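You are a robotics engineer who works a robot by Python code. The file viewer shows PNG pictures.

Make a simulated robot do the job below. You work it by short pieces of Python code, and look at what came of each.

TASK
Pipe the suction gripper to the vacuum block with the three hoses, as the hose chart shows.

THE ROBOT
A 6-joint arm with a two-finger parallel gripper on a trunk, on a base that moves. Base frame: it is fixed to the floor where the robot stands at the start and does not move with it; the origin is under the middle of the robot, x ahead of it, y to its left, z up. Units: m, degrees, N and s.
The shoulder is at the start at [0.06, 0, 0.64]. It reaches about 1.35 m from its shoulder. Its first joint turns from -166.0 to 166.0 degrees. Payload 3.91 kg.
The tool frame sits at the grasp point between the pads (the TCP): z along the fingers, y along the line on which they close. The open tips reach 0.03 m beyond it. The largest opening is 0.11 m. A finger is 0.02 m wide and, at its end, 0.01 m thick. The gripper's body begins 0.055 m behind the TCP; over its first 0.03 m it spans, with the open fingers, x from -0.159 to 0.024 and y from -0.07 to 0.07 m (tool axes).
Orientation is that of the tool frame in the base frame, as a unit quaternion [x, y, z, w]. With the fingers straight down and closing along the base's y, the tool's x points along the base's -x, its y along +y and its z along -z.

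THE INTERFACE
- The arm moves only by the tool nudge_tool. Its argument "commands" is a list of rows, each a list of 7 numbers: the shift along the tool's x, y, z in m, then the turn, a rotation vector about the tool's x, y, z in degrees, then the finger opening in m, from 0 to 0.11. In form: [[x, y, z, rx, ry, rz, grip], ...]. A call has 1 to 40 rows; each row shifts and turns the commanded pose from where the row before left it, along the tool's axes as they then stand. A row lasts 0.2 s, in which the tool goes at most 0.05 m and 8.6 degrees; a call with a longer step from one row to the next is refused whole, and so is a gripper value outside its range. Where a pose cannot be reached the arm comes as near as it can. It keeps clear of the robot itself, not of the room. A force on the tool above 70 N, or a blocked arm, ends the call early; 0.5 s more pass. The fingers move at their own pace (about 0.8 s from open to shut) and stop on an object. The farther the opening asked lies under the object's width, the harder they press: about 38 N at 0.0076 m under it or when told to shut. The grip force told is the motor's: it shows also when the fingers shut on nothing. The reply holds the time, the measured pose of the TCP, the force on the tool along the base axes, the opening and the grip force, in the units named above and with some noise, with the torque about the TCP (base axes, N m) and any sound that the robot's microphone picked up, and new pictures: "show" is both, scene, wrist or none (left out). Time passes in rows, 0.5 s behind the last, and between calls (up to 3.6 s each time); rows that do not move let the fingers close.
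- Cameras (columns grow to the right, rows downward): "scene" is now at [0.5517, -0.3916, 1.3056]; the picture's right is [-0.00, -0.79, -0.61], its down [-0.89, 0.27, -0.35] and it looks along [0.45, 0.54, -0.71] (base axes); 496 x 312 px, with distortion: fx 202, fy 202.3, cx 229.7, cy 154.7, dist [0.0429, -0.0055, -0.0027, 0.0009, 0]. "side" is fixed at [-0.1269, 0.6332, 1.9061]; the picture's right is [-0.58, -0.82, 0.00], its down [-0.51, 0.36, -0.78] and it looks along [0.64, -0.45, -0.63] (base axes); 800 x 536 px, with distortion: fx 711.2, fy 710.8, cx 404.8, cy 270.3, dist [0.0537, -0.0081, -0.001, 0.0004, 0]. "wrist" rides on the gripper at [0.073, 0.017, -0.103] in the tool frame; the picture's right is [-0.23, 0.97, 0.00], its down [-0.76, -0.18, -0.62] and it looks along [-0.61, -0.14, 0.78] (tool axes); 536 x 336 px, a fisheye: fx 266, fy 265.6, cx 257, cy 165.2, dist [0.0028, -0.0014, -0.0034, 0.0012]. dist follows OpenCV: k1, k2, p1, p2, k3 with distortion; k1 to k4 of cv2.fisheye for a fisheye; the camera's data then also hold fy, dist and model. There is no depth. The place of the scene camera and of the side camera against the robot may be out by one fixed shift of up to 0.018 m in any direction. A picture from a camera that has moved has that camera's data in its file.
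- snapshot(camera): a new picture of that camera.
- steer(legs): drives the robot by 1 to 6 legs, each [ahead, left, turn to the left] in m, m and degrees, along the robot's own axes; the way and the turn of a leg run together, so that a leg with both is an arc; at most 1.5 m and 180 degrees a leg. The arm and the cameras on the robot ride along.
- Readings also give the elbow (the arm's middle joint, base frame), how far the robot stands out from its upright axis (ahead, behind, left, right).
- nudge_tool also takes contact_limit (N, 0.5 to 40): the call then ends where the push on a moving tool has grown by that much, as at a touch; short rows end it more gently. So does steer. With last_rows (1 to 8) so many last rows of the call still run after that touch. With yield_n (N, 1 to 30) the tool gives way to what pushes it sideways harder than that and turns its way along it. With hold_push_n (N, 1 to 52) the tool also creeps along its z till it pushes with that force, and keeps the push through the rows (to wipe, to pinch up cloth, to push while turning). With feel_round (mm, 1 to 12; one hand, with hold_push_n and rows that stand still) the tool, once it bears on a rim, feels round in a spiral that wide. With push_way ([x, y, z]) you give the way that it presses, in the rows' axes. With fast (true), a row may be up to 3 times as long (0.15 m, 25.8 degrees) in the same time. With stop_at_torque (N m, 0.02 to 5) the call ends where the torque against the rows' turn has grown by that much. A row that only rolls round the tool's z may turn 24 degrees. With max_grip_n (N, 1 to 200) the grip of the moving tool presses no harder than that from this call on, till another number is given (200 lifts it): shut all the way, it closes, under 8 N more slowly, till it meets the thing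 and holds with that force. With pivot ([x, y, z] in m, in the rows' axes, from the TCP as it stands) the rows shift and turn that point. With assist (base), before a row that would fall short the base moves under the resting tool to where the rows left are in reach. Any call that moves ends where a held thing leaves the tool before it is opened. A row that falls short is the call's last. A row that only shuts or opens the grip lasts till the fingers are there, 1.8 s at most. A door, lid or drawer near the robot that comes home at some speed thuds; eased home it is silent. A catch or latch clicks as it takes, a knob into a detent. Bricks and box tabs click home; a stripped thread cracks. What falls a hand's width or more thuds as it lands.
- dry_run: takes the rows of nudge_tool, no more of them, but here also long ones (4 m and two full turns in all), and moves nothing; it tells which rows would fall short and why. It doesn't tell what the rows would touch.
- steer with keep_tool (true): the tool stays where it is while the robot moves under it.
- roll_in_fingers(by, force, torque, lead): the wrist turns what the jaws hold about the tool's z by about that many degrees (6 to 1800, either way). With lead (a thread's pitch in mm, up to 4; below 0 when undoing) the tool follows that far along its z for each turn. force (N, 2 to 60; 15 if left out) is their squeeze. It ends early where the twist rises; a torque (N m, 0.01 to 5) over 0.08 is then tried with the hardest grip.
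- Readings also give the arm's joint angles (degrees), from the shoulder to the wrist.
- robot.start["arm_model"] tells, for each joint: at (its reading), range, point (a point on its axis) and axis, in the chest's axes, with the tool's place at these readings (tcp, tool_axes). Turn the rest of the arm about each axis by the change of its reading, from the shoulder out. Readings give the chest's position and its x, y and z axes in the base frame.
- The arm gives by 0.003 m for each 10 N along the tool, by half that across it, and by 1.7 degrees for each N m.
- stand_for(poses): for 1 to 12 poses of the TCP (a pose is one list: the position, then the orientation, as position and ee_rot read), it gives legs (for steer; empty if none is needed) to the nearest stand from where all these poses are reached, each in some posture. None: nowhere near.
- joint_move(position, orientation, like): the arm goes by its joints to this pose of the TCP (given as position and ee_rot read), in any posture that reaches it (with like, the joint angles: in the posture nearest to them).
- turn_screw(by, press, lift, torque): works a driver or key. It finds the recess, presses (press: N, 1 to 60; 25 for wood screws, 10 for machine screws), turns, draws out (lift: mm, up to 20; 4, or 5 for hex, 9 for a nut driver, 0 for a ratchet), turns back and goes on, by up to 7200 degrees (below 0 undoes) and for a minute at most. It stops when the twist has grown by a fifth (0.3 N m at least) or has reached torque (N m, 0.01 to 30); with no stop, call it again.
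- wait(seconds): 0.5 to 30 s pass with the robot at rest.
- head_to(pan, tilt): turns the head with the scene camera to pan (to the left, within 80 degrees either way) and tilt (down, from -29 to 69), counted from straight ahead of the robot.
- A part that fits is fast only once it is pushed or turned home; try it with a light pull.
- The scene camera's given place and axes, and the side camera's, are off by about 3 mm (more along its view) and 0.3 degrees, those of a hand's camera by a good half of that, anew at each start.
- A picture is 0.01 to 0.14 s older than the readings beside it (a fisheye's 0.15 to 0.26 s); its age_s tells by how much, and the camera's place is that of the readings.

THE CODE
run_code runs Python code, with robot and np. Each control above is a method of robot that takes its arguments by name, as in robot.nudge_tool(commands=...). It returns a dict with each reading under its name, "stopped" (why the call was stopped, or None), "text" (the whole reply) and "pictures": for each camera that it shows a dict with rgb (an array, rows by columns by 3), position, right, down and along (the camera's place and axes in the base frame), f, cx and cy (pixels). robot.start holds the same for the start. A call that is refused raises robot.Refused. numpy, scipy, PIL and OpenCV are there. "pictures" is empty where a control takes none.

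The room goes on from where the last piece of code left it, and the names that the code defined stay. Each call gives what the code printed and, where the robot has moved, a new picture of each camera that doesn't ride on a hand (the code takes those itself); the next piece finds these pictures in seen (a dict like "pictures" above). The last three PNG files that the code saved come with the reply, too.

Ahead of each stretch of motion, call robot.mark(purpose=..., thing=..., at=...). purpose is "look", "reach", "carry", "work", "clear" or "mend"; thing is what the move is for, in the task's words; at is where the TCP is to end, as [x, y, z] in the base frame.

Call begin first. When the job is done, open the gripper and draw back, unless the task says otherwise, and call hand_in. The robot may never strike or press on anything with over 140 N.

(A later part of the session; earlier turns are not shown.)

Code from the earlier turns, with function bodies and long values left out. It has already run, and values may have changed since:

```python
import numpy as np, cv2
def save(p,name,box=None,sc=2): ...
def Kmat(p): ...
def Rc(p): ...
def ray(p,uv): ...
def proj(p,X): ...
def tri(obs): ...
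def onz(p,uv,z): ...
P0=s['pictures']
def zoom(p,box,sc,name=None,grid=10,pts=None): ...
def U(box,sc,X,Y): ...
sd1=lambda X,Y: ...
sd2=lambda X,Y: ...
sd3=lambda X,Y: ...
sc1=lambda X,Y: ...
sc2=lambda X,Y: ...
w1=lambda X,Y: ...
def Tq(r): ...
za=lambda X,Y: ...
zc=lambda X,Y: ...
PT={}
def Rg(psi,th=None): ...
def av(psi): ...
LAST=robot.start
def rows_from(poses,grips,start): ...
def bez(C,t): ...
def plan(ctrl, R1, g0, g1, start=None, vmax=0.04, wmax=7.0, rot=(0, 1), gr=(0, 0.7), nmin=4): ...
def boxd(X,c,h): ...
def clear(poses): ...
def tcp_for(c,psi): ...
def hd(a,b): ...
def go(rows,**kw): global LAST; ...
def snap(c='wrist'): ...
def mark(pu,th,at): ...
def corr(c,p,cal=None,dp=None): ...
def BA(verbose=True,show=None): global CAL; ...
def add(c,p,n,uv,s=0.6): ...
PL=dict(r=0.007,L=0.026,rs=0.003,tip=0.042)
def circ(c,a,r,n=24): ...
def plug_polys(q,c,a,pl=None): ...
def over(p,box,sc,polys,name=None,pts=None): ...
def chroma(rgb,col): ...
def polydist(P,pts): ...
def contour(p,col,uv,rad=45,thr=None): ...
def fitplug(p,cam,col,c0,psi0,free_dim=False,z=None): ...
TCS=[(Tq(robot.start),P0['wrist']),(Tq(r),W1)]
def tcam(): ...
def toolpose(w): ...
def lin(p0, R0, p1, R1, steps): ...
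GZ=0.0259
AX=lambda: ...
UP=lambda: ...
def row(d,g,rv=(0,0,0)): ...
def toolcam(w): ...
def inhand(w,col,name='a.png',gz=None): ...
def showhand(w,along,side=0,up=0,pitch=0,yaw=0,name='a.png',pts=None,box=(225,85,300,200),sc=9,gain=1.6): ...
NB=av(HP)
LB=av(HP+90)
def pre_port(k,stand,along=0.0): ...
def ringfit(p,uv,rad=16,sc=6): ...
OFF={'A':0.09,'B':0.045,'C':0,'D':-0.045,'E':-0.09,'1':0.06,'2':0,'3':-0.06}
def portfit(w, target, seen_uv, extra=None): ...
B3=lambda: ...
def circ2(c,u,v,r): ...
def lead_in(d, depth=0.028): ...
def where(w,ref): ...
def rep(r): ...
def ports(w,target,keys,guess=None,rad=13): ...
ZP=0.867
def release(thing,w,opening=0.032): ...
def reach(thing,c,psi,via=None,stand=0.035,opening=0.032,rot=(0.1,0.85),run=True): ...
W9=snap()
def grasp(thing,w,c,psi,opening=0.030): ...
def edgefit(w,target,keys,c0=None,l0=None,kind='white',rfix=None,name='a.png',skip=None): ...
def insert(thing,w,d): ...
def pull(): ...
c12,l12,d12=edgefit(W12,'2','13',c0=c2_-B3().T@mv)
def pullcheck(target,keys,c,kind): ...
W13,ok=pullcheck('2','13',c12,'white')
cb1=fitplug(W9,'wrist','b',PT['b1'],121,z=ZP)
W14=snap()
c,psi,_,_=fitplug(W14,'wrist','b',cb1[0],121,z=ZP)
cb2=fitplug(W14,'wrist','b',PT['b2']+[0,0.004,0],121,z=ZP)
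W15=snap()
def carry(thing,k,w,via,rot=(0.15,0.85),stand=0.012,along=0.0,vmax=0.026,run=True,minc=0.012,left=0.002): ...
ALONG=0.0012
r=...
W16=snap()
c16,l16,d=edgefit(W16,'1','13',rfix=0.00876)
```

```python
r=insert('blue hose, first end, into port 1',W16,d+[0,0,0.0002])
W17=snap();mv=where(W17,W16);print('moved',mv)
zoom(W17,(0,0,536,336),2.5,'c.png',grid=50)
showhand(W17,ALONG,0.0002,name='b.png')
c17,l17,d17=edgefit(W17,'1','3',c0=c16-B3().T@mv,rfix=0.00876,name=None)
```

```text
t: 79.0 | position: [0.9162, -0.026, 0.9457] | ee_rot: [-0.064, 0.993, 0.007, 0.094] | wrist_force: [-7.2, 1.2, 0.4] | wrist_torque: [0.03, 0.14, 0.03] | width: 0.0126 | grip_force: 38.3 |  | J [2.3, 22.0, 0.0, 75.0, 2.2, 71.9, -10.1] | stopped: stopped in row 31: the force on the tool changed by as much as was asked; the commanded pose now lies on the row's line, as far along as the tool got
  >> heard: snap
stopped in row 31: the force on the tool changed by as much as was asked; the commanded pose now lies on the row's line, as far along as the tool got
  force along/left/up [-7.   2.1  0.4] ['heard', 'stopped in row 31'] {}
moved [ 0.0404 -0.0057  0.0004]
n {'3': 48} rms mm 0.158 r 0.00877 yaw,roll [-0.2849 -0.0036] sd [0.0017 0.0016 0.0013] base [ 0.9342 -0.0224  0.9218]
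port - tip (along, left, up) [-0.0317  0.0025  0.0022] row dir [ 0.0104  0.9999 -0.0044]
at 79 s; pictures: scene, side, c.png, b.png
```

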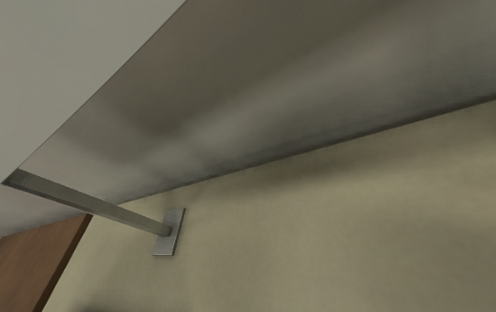

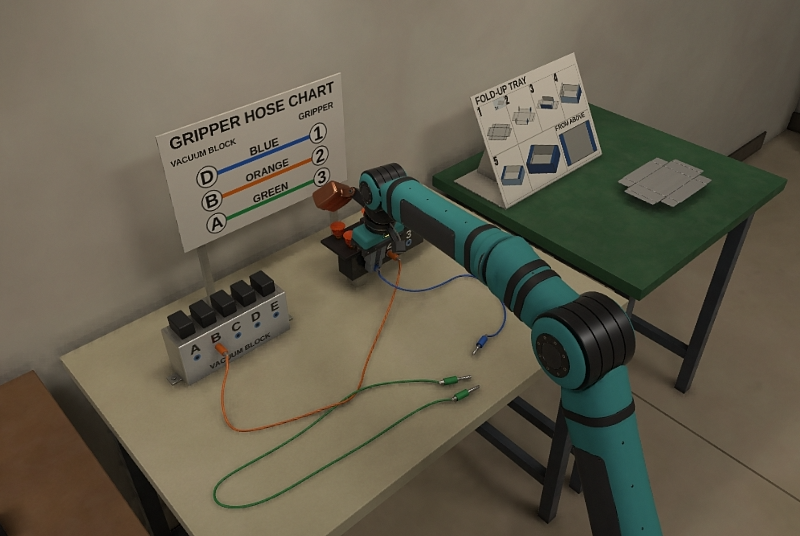

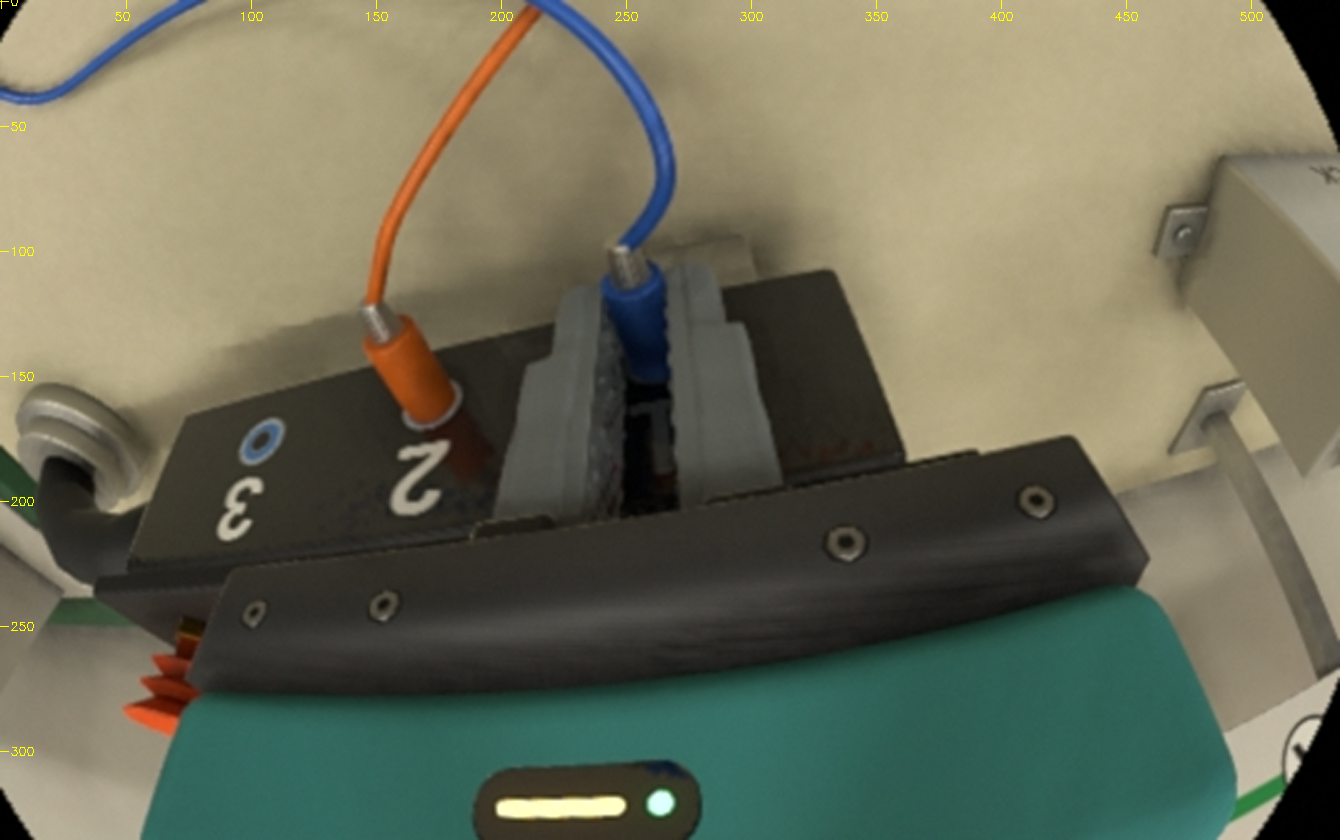

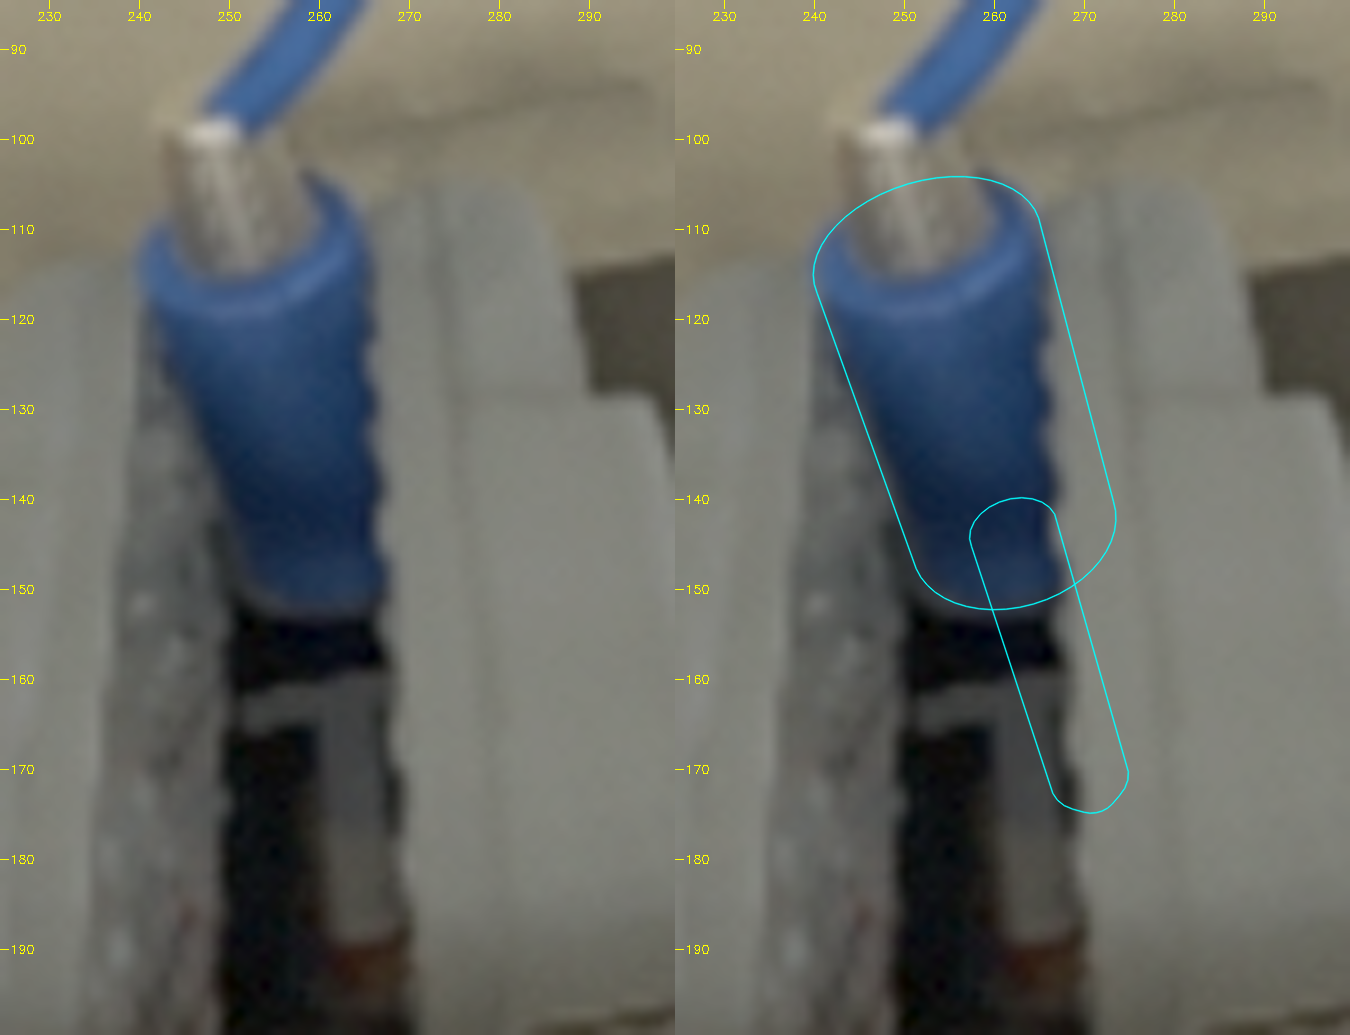

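```python
def pull():
    f=-(NB@np.array(LAST['wrist_force']));s=(max(f,0)+6.0)*0.00024
    r=go([row(-AX()*s/3,0)]*3+[row((0,0,0),0)]*2);rep(r);return r
def pullcheck(wref):
    r=pull();w=snap();f=NB@np.array(r['mean force'])
    g=lambda p:cv2.cvtColor(p['rgb'][152:195,250:268],cv2.COLOR_RGB2GRAY).astype(np.float32)
    a=cv2.cvtColor(w['rgb'][144:203,250:268],cv2.COLOR_RGB2GRAY).astype(np.float32)
    sh=int(cv2.matchTemplate(a,g(wref),cv2.TM_CCOEFF_NORMED).argmax())-8
    ok=f>4 and abs(sh)<=1
    print('pull',round(f,1),'N, label shift px',sh,'moved',where(w,wref),'holds' if ok else 'CHECK');return w,ok
W18,ok=pullcheck(W17)
assert ok
sd=snap('side');print('side b2',fitplug(sd,'side','b',cb2[0],122,z=ZP)[:2],fitplug(P0['side'],'side','b',cb2[0],122,z=ZP)[:2])
r=release('blue hose, first end',W18)
r=reach('blue hose, second end',cb2[0],122,rot=(0.05,0.9))
W19=snap();TCS.append((Tq(r),W19))
c,psi,_,_=fitplug(W19,'wrist','b',cb2[0],122,z=ZP);print(c,psi)
over(W19,(130,20,400,220),5,plug_polys(corr('wrist',W19),c,av(psi)),'a.png')
```

```text
t: 80.1 | position: [0.9173, -0.027, 0.9437] | ee_rot: [-0.065, 0.992, 0.011, 0.105] | wrist_force: [7.3, 2.7, -1.1] | mean force: [6.26, 2.22, -1.3] | wrist_torque: [0.02, -0.11, 0.02] | width: 0.0126 | grip_force: 38.3 |  | J [2.5, 21.5, 0.0, 76.0, 2.7, 70.5, -10.5] | stopped: None
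  force along/left/up [ 6.5  1.4 -1.3] [] {}
pull 6.5 N, label shift px 1 moved [-0.0002  0.0003  0.0006] holds
side b2 (array([ 0.639 , -0.1117,  0.867 ]), np.float64(117.30374616324632)) (array([ 0.6403, -0.1106,  0.867 ]), np.float64(124.06275276556846))
t: 82.8 | position: [0.9038, -0.0286, 0.9764] | ee_rot: [-0.061, 0.993, 0.008, 0.104] | wrist_force: [0.1, 0.4, -0.7] | wrist_torque: [-0.01, -0.02, 0.03] | width: 0.0315 | grip_force: 0.1 |  | J [2.4, 20.1, 0.0, 74.6, 2.1, 73.2, -9.8] | stopped: None
22 {'vb': (0.158, 0), 'gr': (0.055, 5), 'chart': (0.05, 0)} every row is in reach
t: 87.7 | position: [0.6411, -0.1106, 0.9293] | ee_rot: [0.869, -0.483, -0.093, -0.05] | wrist_force: [0.5, 0.1, -0.1] | wrist_torque: [0.02, 0.0, 0.03] | width: 0.0315 | grip_force: 0.0 |  | J [13.7, 3.2, 0.0, 101.9, 8.5, 83.7, -137.2] | stopped: None
[ 0.6377 -0.1057  0.867 ] 115.18094197290414
at 88 s; pictures: scene, side, a.png
```

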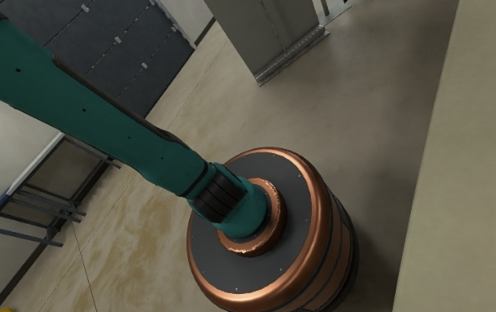

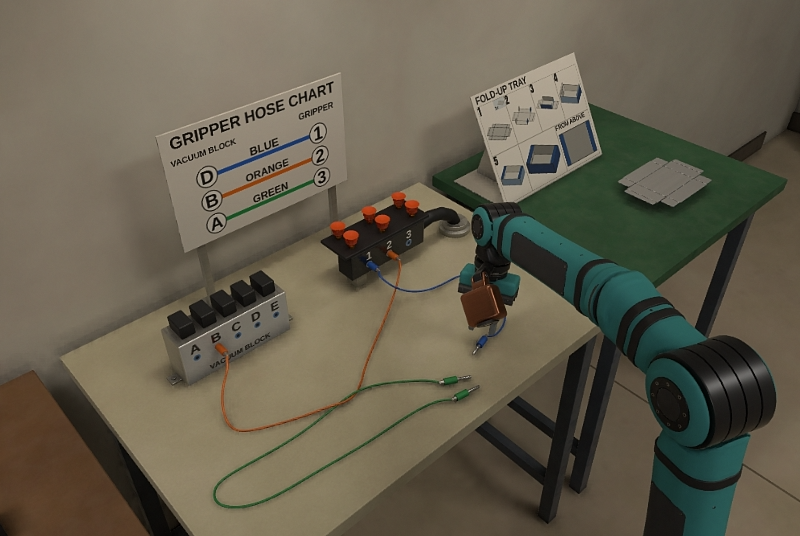

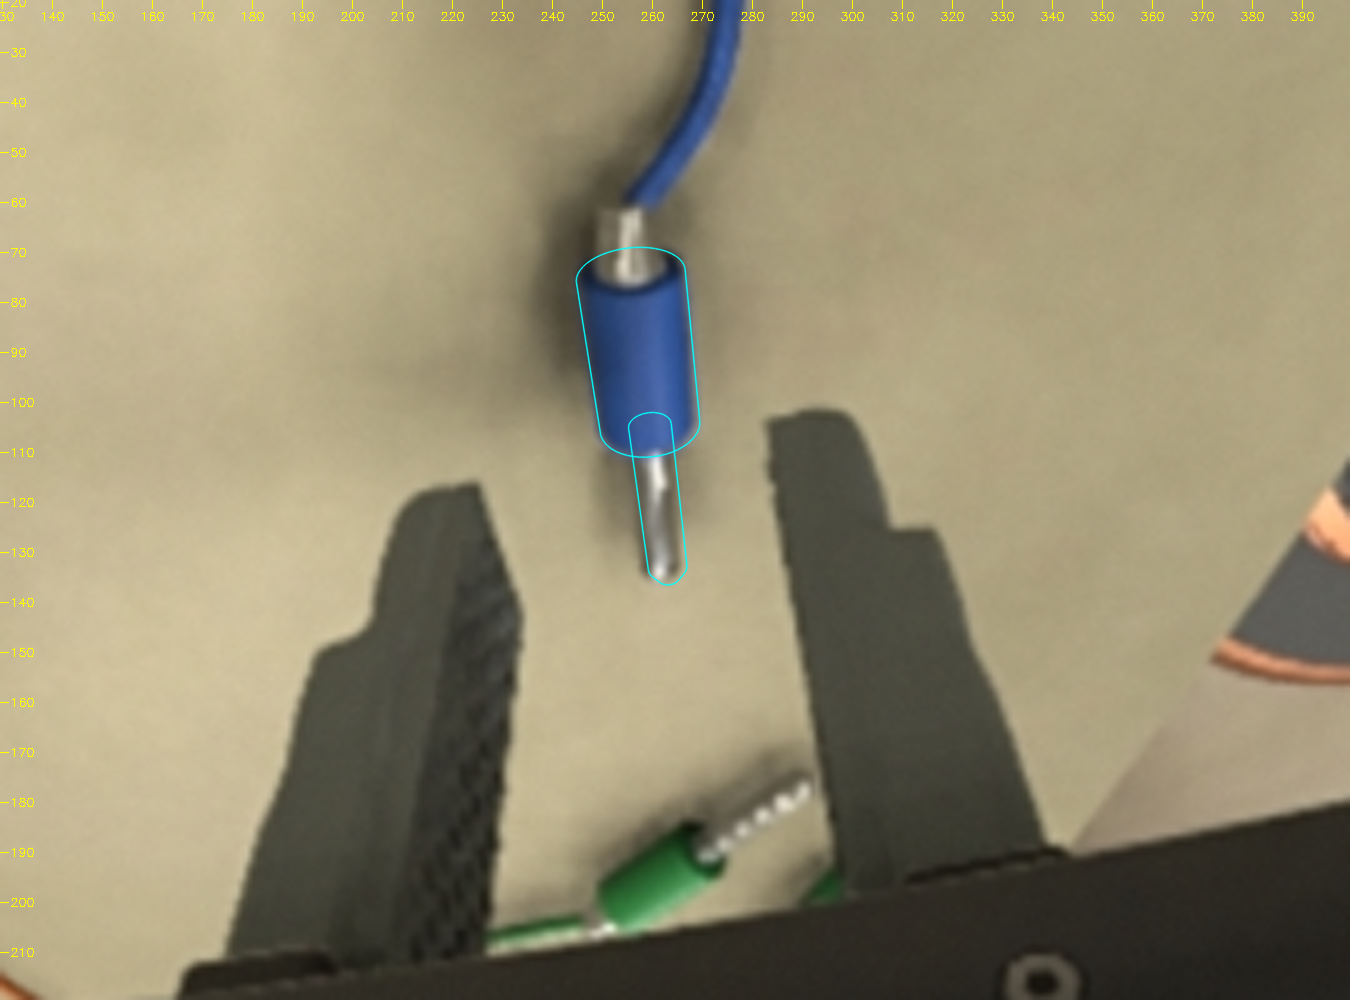

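```python
r=grasp('blue hose, second end',W19,c-av(114)*0.0004,114.0)
W20=snap();print(toolpose(W20)[0])
showhand(W20,0.0,0.0002,name='b.png');
```

```text
t: 92.8 | position: [0.64, -0.1137, 0.8922] | ee_rot: [0.834, -0.542, -0.088, -0.055] | wrist_force: [-0.8, -0.2, -0.3] | mean force: [-0.01, -0.24, -0.04] | wrist_torque: [-0.02, 0.01, 0.0] | width: 0.0125 | grip_force: 37.7 |  | J [14.2, 3.3, 0.0, 105.6, 9.4, 78.7, -130.6] | stopped: None
['a touch in row 18; it went on from row 22'] 25 target [ 0.6402 -0.1114  0.8923]
[ 0.6405 -0.112   0.8925]
at 93 s; pictures: scene, side, b.png
```

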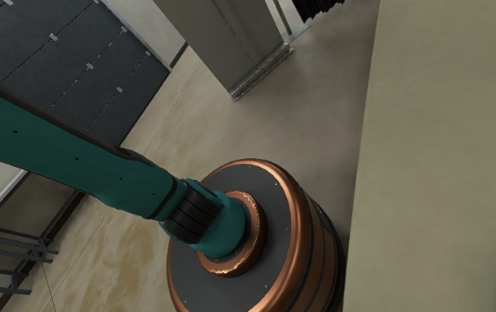

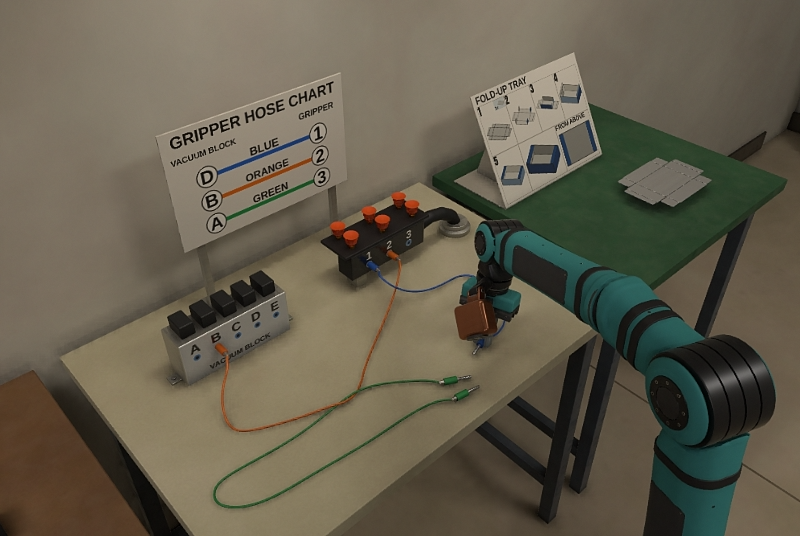

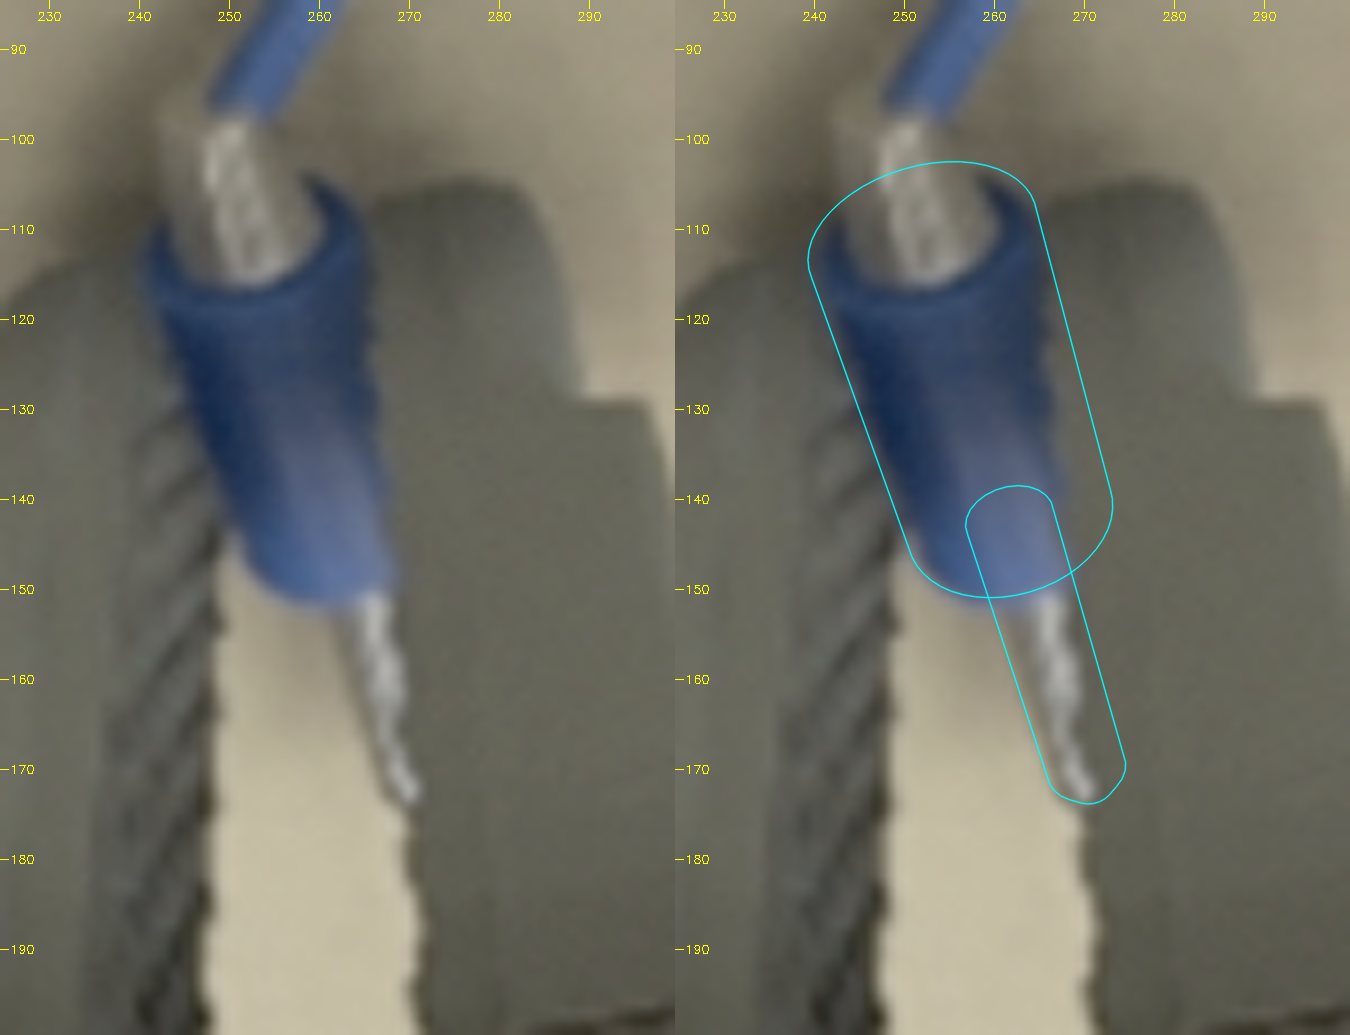

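```python
r=carry('blue hose, second end, to port D','D',W20,lambda p0,pp:[p0+[-0.005,0.02,0.12],np.array([0.68,0.16,1.0]),pp-NB*0.08+[0,0,0.01]],rot=(0.1,0.85),along=ALONG,left=0.002)
W21=snap();TCS.append((Tq(r),W21))
zoom(W21,(0,0,536,336),2.5,'c.png',grid=50,pts=proj(corr('wrist',W21),[PT[k] for k in 'ABCDE']))
showhand(W21,ALONG,0.0002,name='b.png')
c21,l21,d=edgefit(W21,'D','ACDE',kind='blue')
```

```text
27 {'vb': (0.03, 0), 'gr': (0.173, 4), 'chart': (0.072, 0)} every row is in reach
t: 99.2 | position: [0.8375, 0.2641, 0.9455] | ee_rot: [-0.062, 0.992, 0.007, 0.106] | wrist_force: [0.4, -0.5, 0.0] | wrist_torque: [0.02, -0.01, -0.01] | width: 0.0126 | grip_force: 37.7 |  | J [-19.5, 17.8, 0.0, 81.2, -2.8, 68.9, 13.1] | stopped: None
n {'A': 48, 'C': 48, 'D': 18, 'E': 0} rms mm 0.13 r 0.00701 yaw,roll [ 0.0487 -0.0712] sd [0.0003 0.0001 0.0002] base [0.8994 0.2678 0.9196]
port - tip (along, left, up) [ 0.0127 -0.0042 -0.0009] row dir [-0.0016  1.     -0.0016]
at 99 s; pictures: scene, side, c.png, b.png, a.png
```

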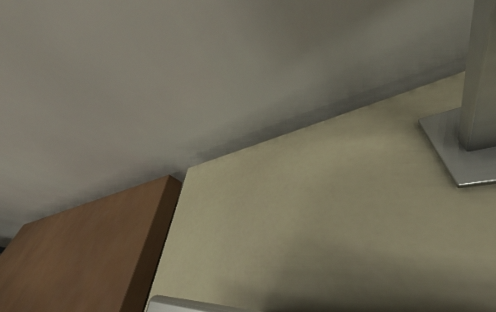

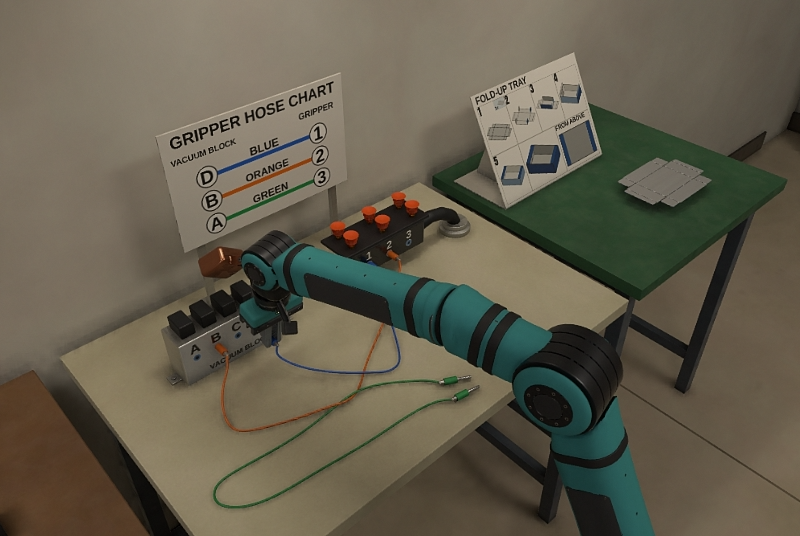

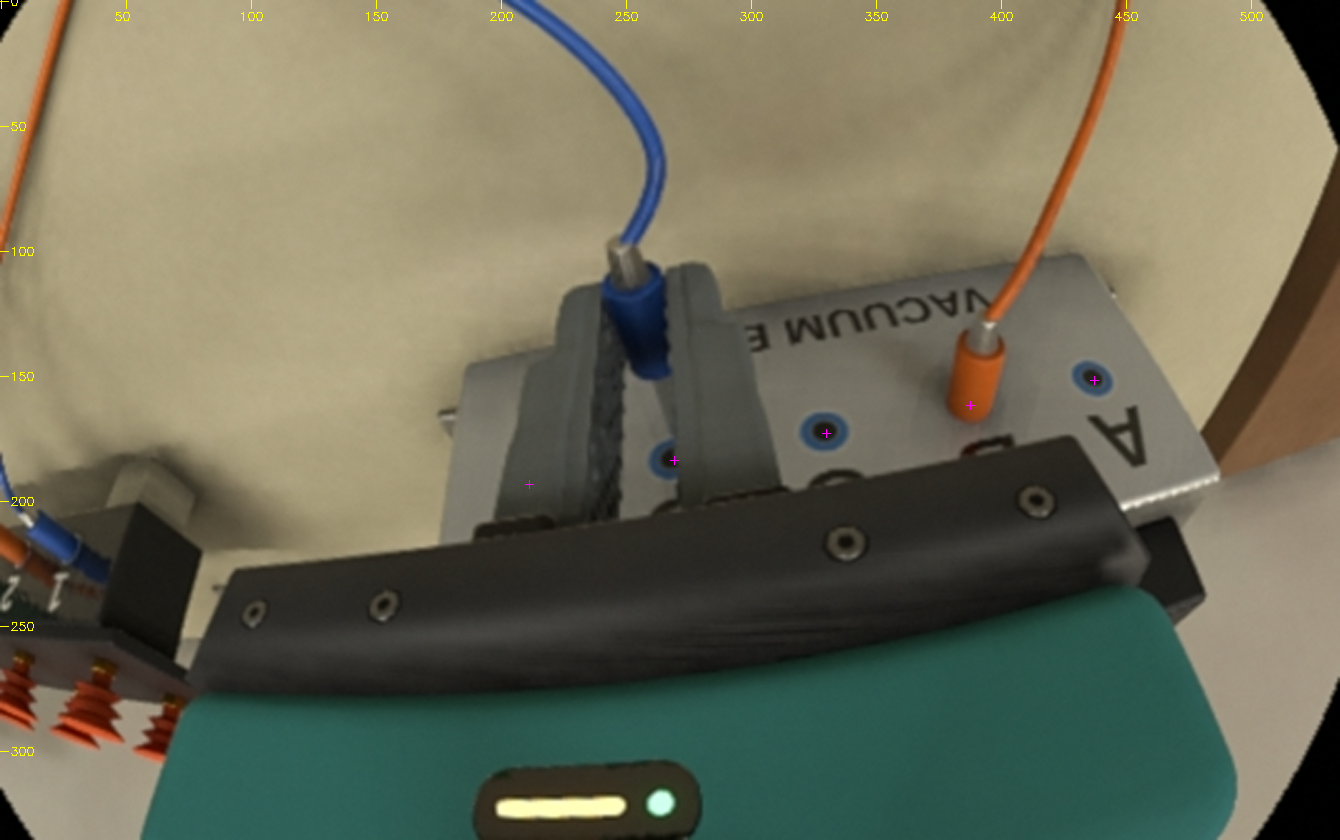

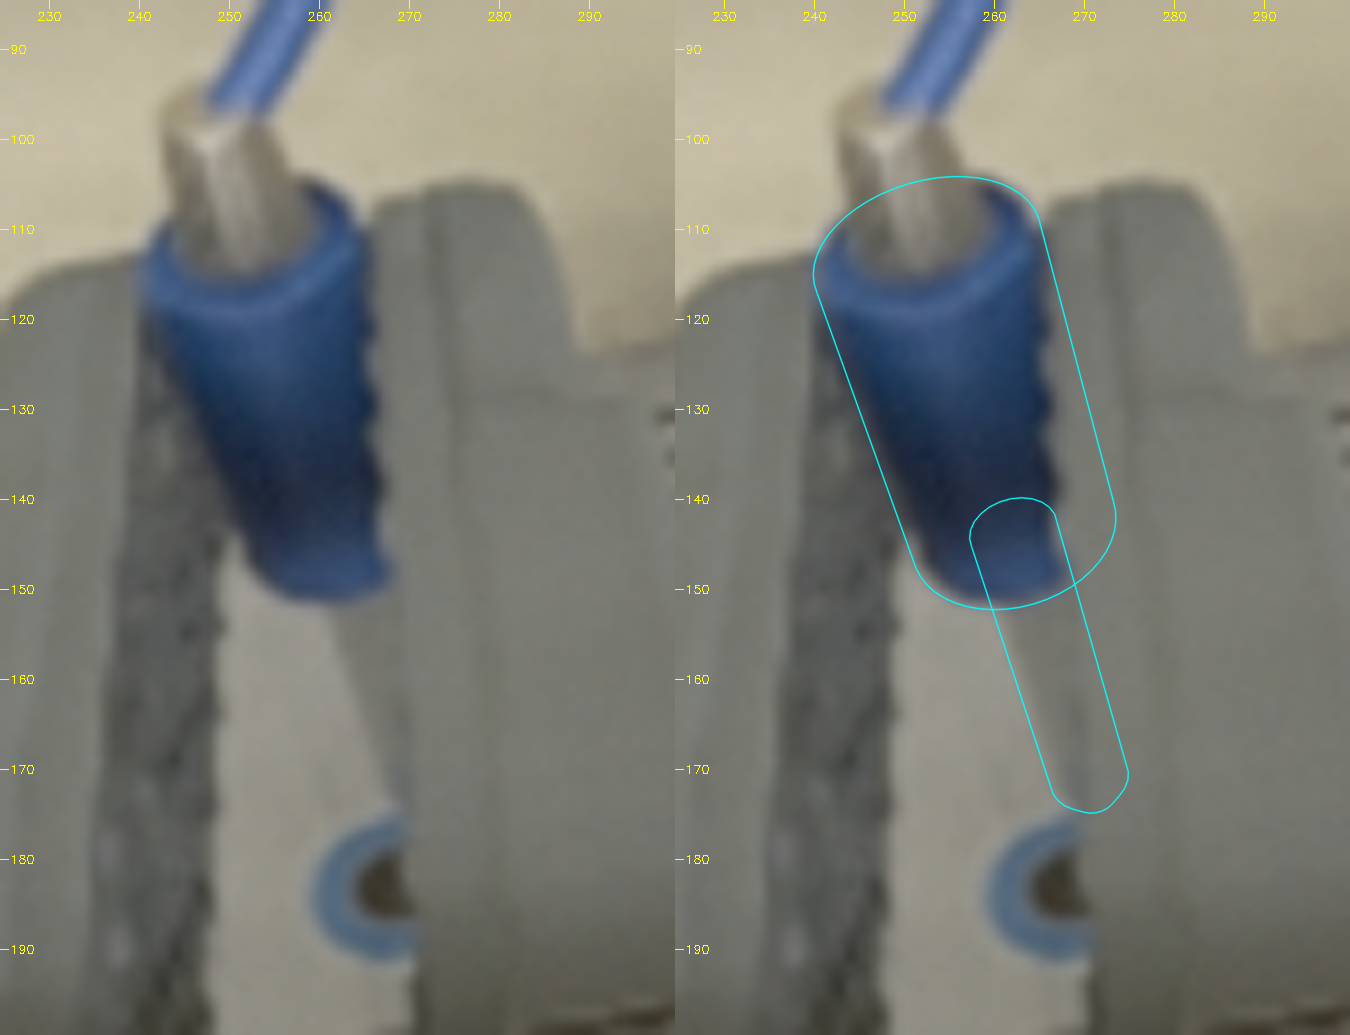

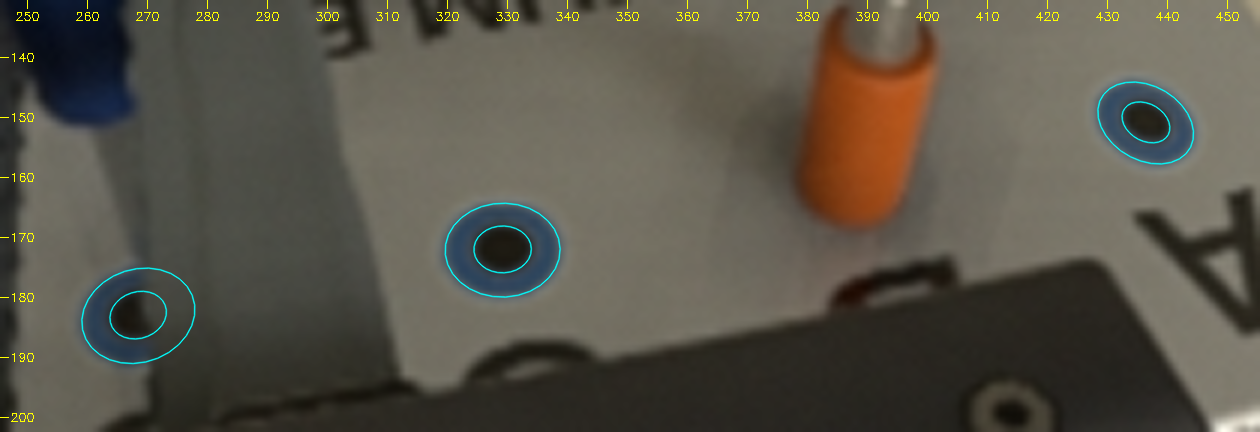

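```python
r=insert('blue hose, second end, into port D',W21,d)
W22=snap();mv=where(W22,W21);print('moved',mv)
c22,l22,d22=edgefit(W22,'D','AC',c0=c21-B3().T@mv,kind='blue',name=None)
if r.get('heard') and d22[0]<-0.0288:
    W23,ok=pullcheck(W22)
    zoom(W23,(0,0,536,336),2.5,'c.png',grid=50)
sd=snap('side');zoom(sd,(190,240,510,520),4,'a.png',grid=20)
```

```text
t: 105.8 | position: [0.8821, 0.2665, 0.9454] | ee_rot: [-0.062, 0.994, 0.009, 0.094] | wrist_force: [-6.4, 2.5, -1.3] | wrist_torque: [0.05, 0.2, 0.05] | width: 0.0125 | grip_force: 37.8 |  | J [-18.4, 22.5, 0.0, 74.3, -1.9, 72.2, 11.5] | stopped: stopped in row 31: the force on the tool changed by as much as was asked; the commanded pose now lies on the row's line, as far along as the tool got
  >> heard: snap
stopped in row 31: the force on the tool changed by as much as was asked; the commanded pose now lies on the row's line, as far along as the tool got
  force along/left/up [-6.   3.3 -1.3] ['heard', 'stopped in row 31'] {}
moved [ 0.0417 -0.0035 -0.0018]
n {'A': 48, 'C': 48} rms mm 0.138 r 0.00697 yaw,roll [ 0.145  -0.0151] sd [0.0004 0.0001 0.0004] base [0.8986 0.2684 0.9185]
port - tip (along, left, up) [-0.0296  0.0002 -0.0008] row dir [-0.      1.     -0.0038]
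t: 106.9 | position: [0.8797, 0.2648, 0.9451] | ee_rot: [-0.067, 0.992, 0.008, 0.104] | wrist_force: [5.9, 6.9, -1.1] | mean force: [4.59, 6.19, -2.28] | wrist_torque: [0.19, 0.0, 0.16] | width: 0.0125 | grip_force: 38.2 |  | J [-18.4, 22.0, 0.0, 75.1, -2.3, 70.8, 11.4] | stopped: None
  force along/left/up [ 5.3  5.6 -2.3] [] {}
pull 5.3 N, label shift px 1 moved [0.0008 0.0003 0.001 ] holds
at 107 s; pictures: scene, side, c.png, a.png
```

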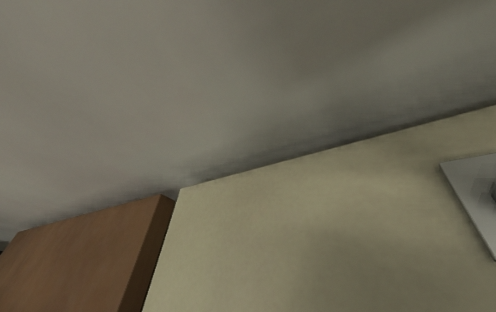

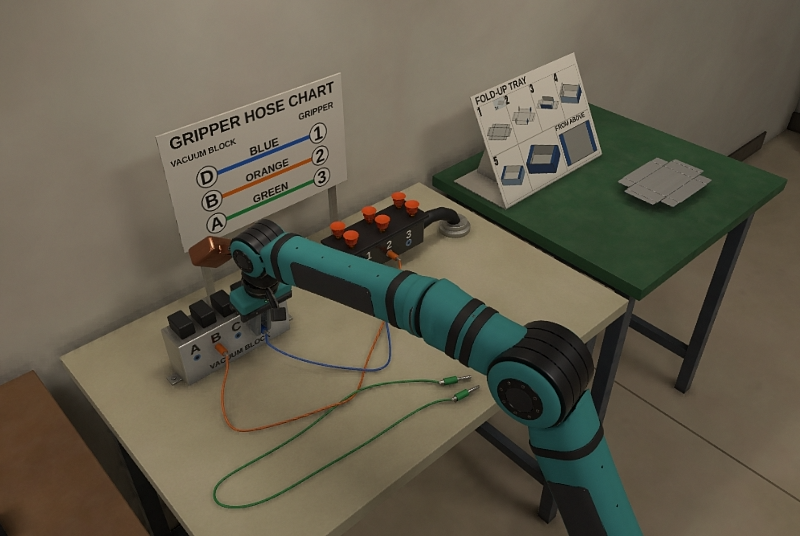

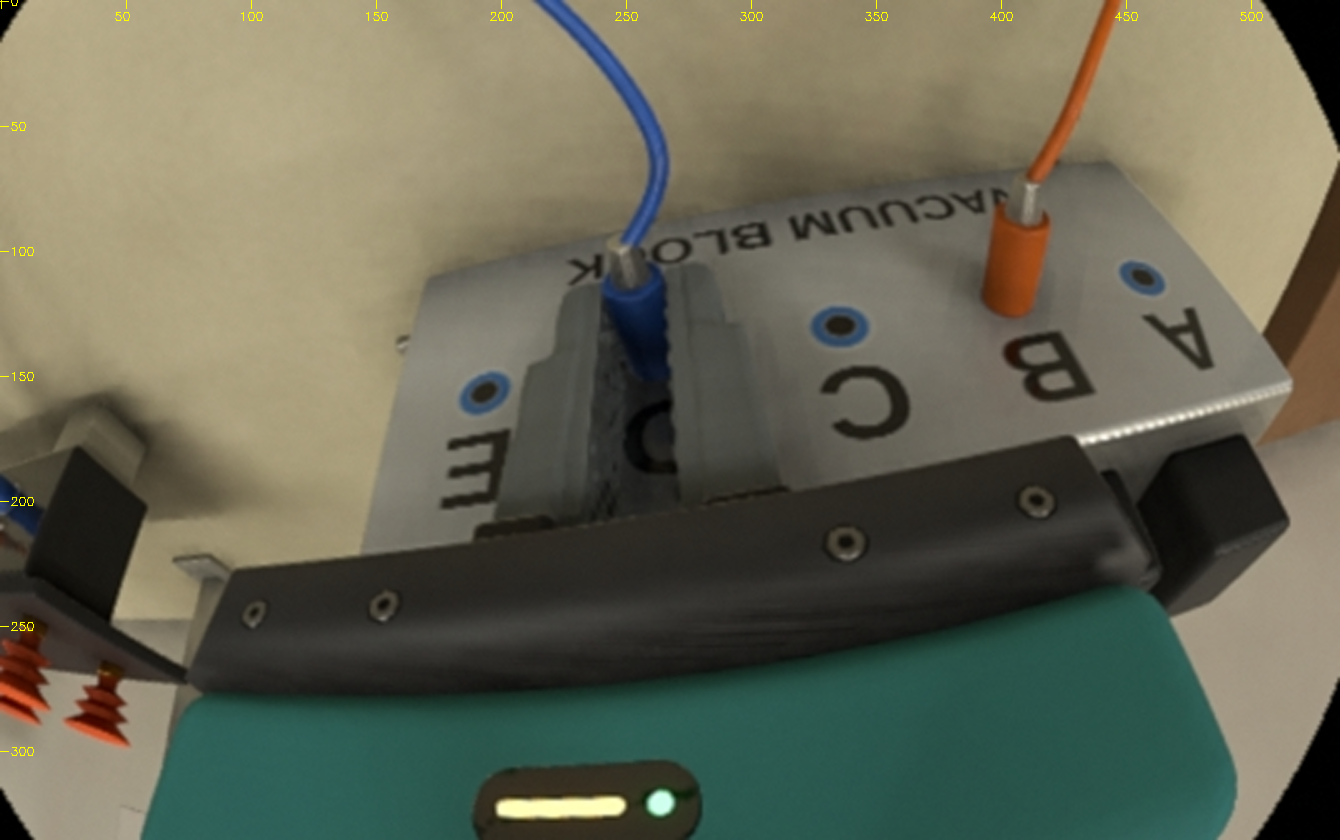

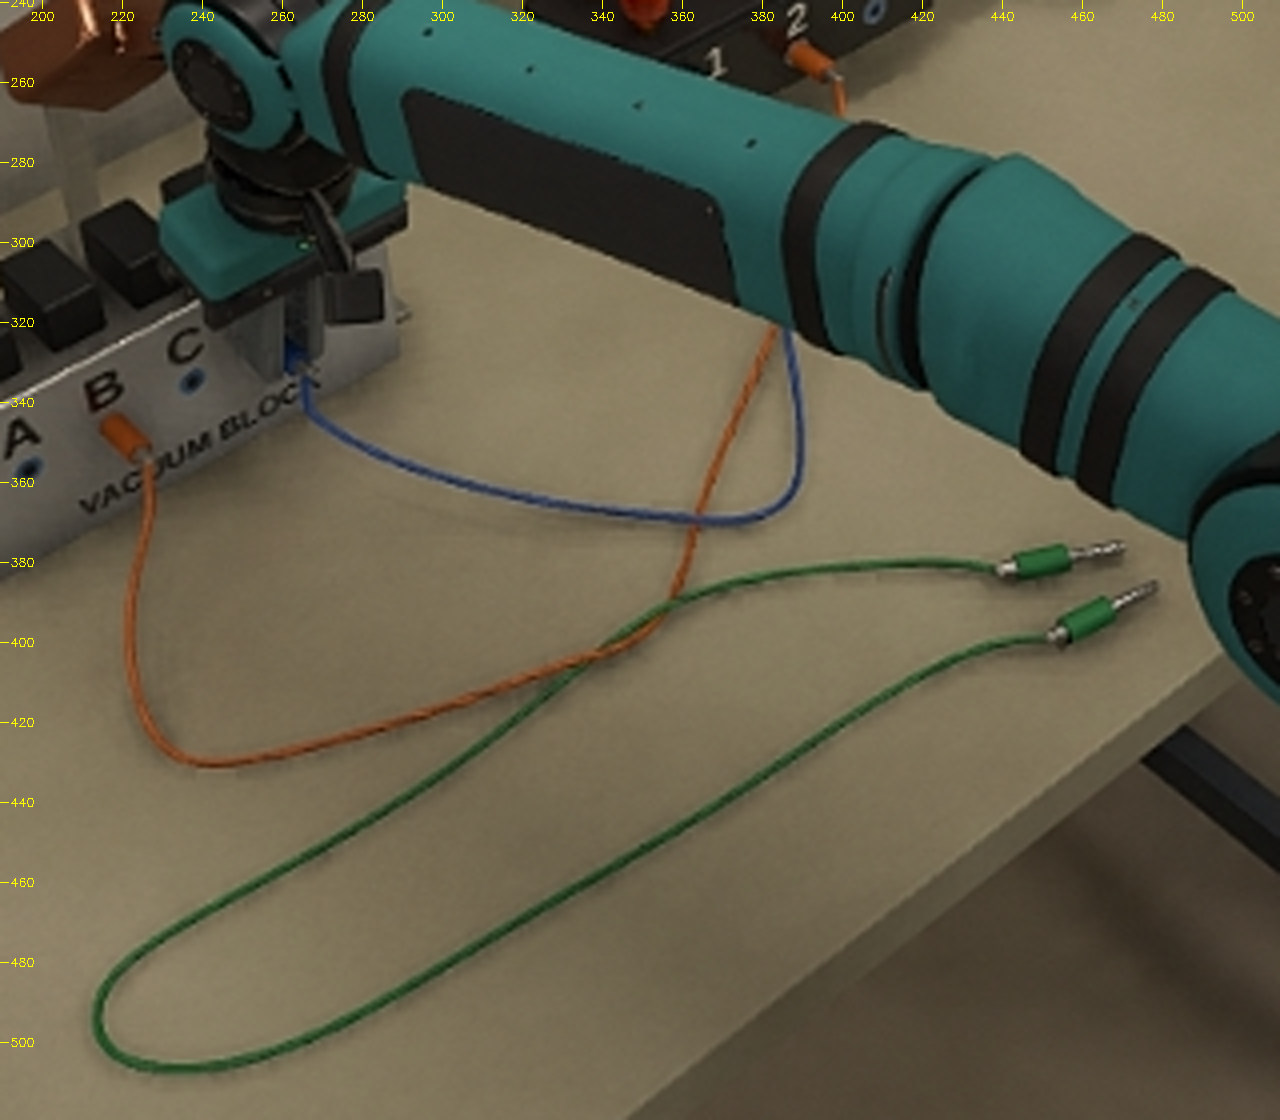

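```python
q=corr('side',sd)
zg=lambda X,Y:U((190,240),4,X,Y)
g1c=onz(q,zg(1044,561),ZP);g1t=onz(q,zg(1124,548),ZP);g2c=onz(q,zg(1089,618),ZP);g2t=onz(q,zg(1157,585),ZP)
hdg=lambda a,b:np.degrees(np.arctan2(*(b-a)[[1,0]]))
print(g1c,hdg(g1c,g1t),g2c,hdg(g2c,g2t))
cg1=g1c+[0,0.003,0];psg=hdg(g1c,g1t)
r=release('blue hose, second end',W23)
r=reach('green hose, first end',cg1,psg,rot=(0.1,0.9),opening=0.030)
W24=snap();TCS.append((Tq(r),W24))
c,psi,_,_=fitplug(W24,'wrist','g',cg1,psg,z=ZP);print(c,psi)
cg2=fitplug(W24,'wrist','g',g2c+[0,0.003,0],-93,z=ZP);print(cg2[:2])
over(W24,(130,20,400,220),5,plug_polys(corr('wrist',W24),c,av(psi))+plug_polys(corr('wrist',W24),cg2[0],av(cg2[1])),'a.png')
```

```text
[0.591 0.009 0.867] -113.04136518632305 [0.55   0.0141 0.867 ] -93.73778049622322
t: 109.5 | position: [0.8678, 0.2627, 0.9759] | ee_rot: [-0.064, 0.992, 0.004, 0.106] | wrist_force: [0.3, 0.1, 0.3] | wrist_torque: [0.01, 0.0, -0.01] | width: 0.0316 | grip_force: 0.0 |  | J [-18.7, 20.7, 0.0, 73.9, -2.7, 73.3, 11.8] | stopped: None
24 {'vb': (0.062, 5), 'gr': (0.121, 0), 'chart': (0.05, 0)} every row is in reach
t: 115.4 | position: [0.5913, 0.0166, 0.9251] | ee_rot: [0.828, 0.551, -0.085, 0.056] | wrist_force: [0.2, 0.7, 0.7] | wrist_torque: [0.01, 0.03, 0.0] | width: 0.03 | grip_force: 0.0 |  | J [-5.8, -3.7, 0.0, 109.5, -10.5, 79.9, 121.0] | stopped: None
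[0.5911 0.0159 0.867 ] -113.63046197571236
(array([0.5503, 0.0193, 0.867 ]), np.float64(-91.04967034246565))
at 115 s; pictures: scene, side, a.png
```

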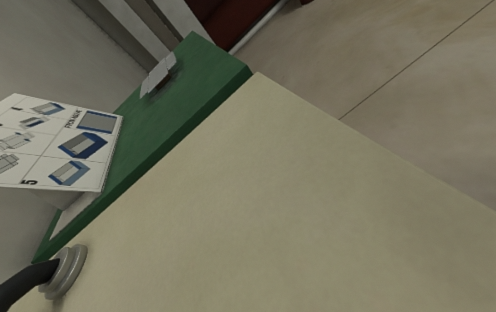

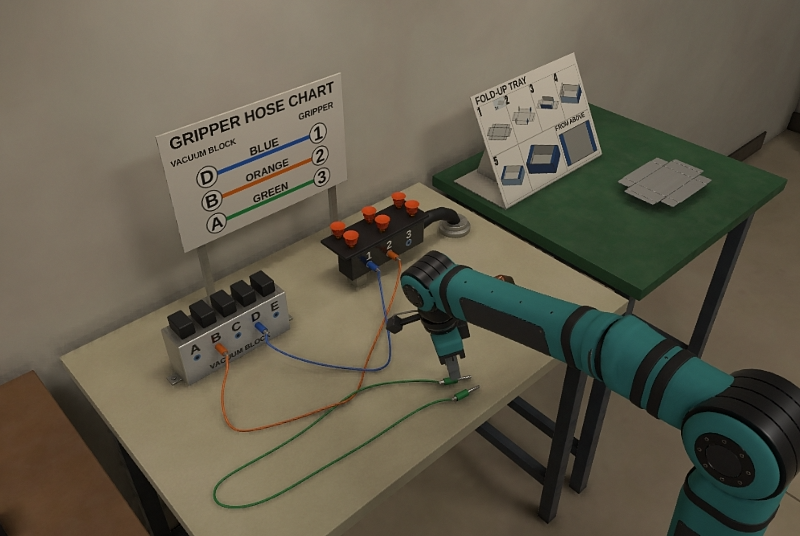

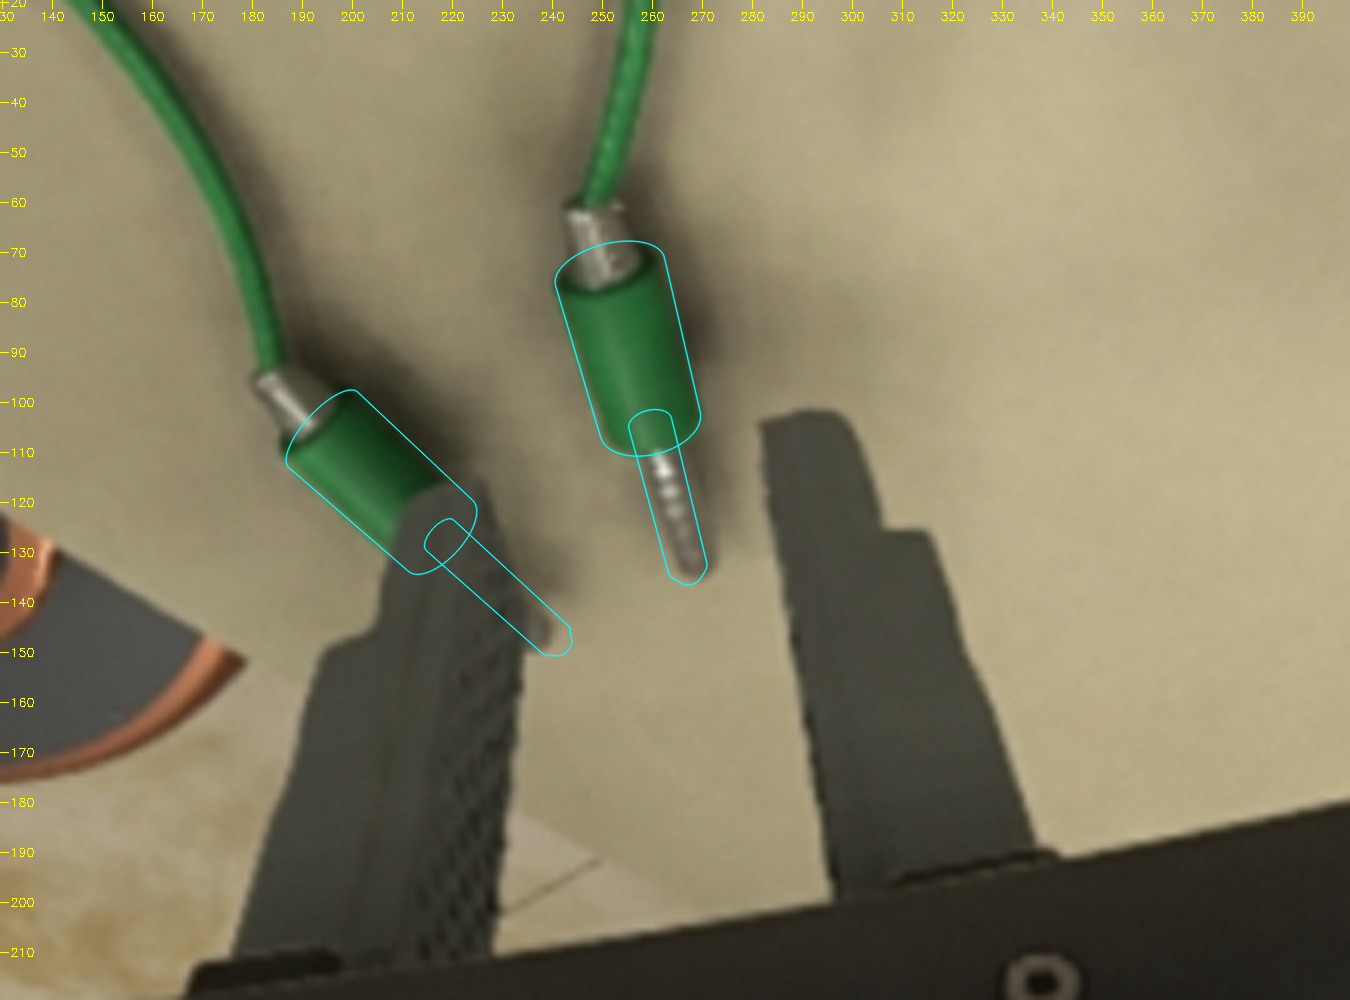

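```python
r=grasp('green hose, first end',W24,c-av(psi)*0.0003,-112.9)
W25=snap();print(toolpose(W25)[0])
showhand(W25,0.0006,0.0002,name='b.png');
```

```text
t: 121.1 | position: [0.5938, 0.0207, 0.8928] | ee_rot: [0.83, 0.548, -0.089, 0.058] | wrist_force: [0.9, 0.2, -0.3] | mean force: [0.12, -0.09, -0.06] | wrist_torque: [0.01, -0.03, -0.02] | width: 0.0126 | grip_force: 38.0 |  | J [-6.2, -2.5, 0.0, 112.0, -10.9, 76.7, 122.5] | stopped: None
['a touch in row 20; it went on from row 22'] 25 target [0.5935 0.0216 0.8923]
[0.5952 0.0202 0.8918]
at 121 s; pictures: scene, side, b.png
```

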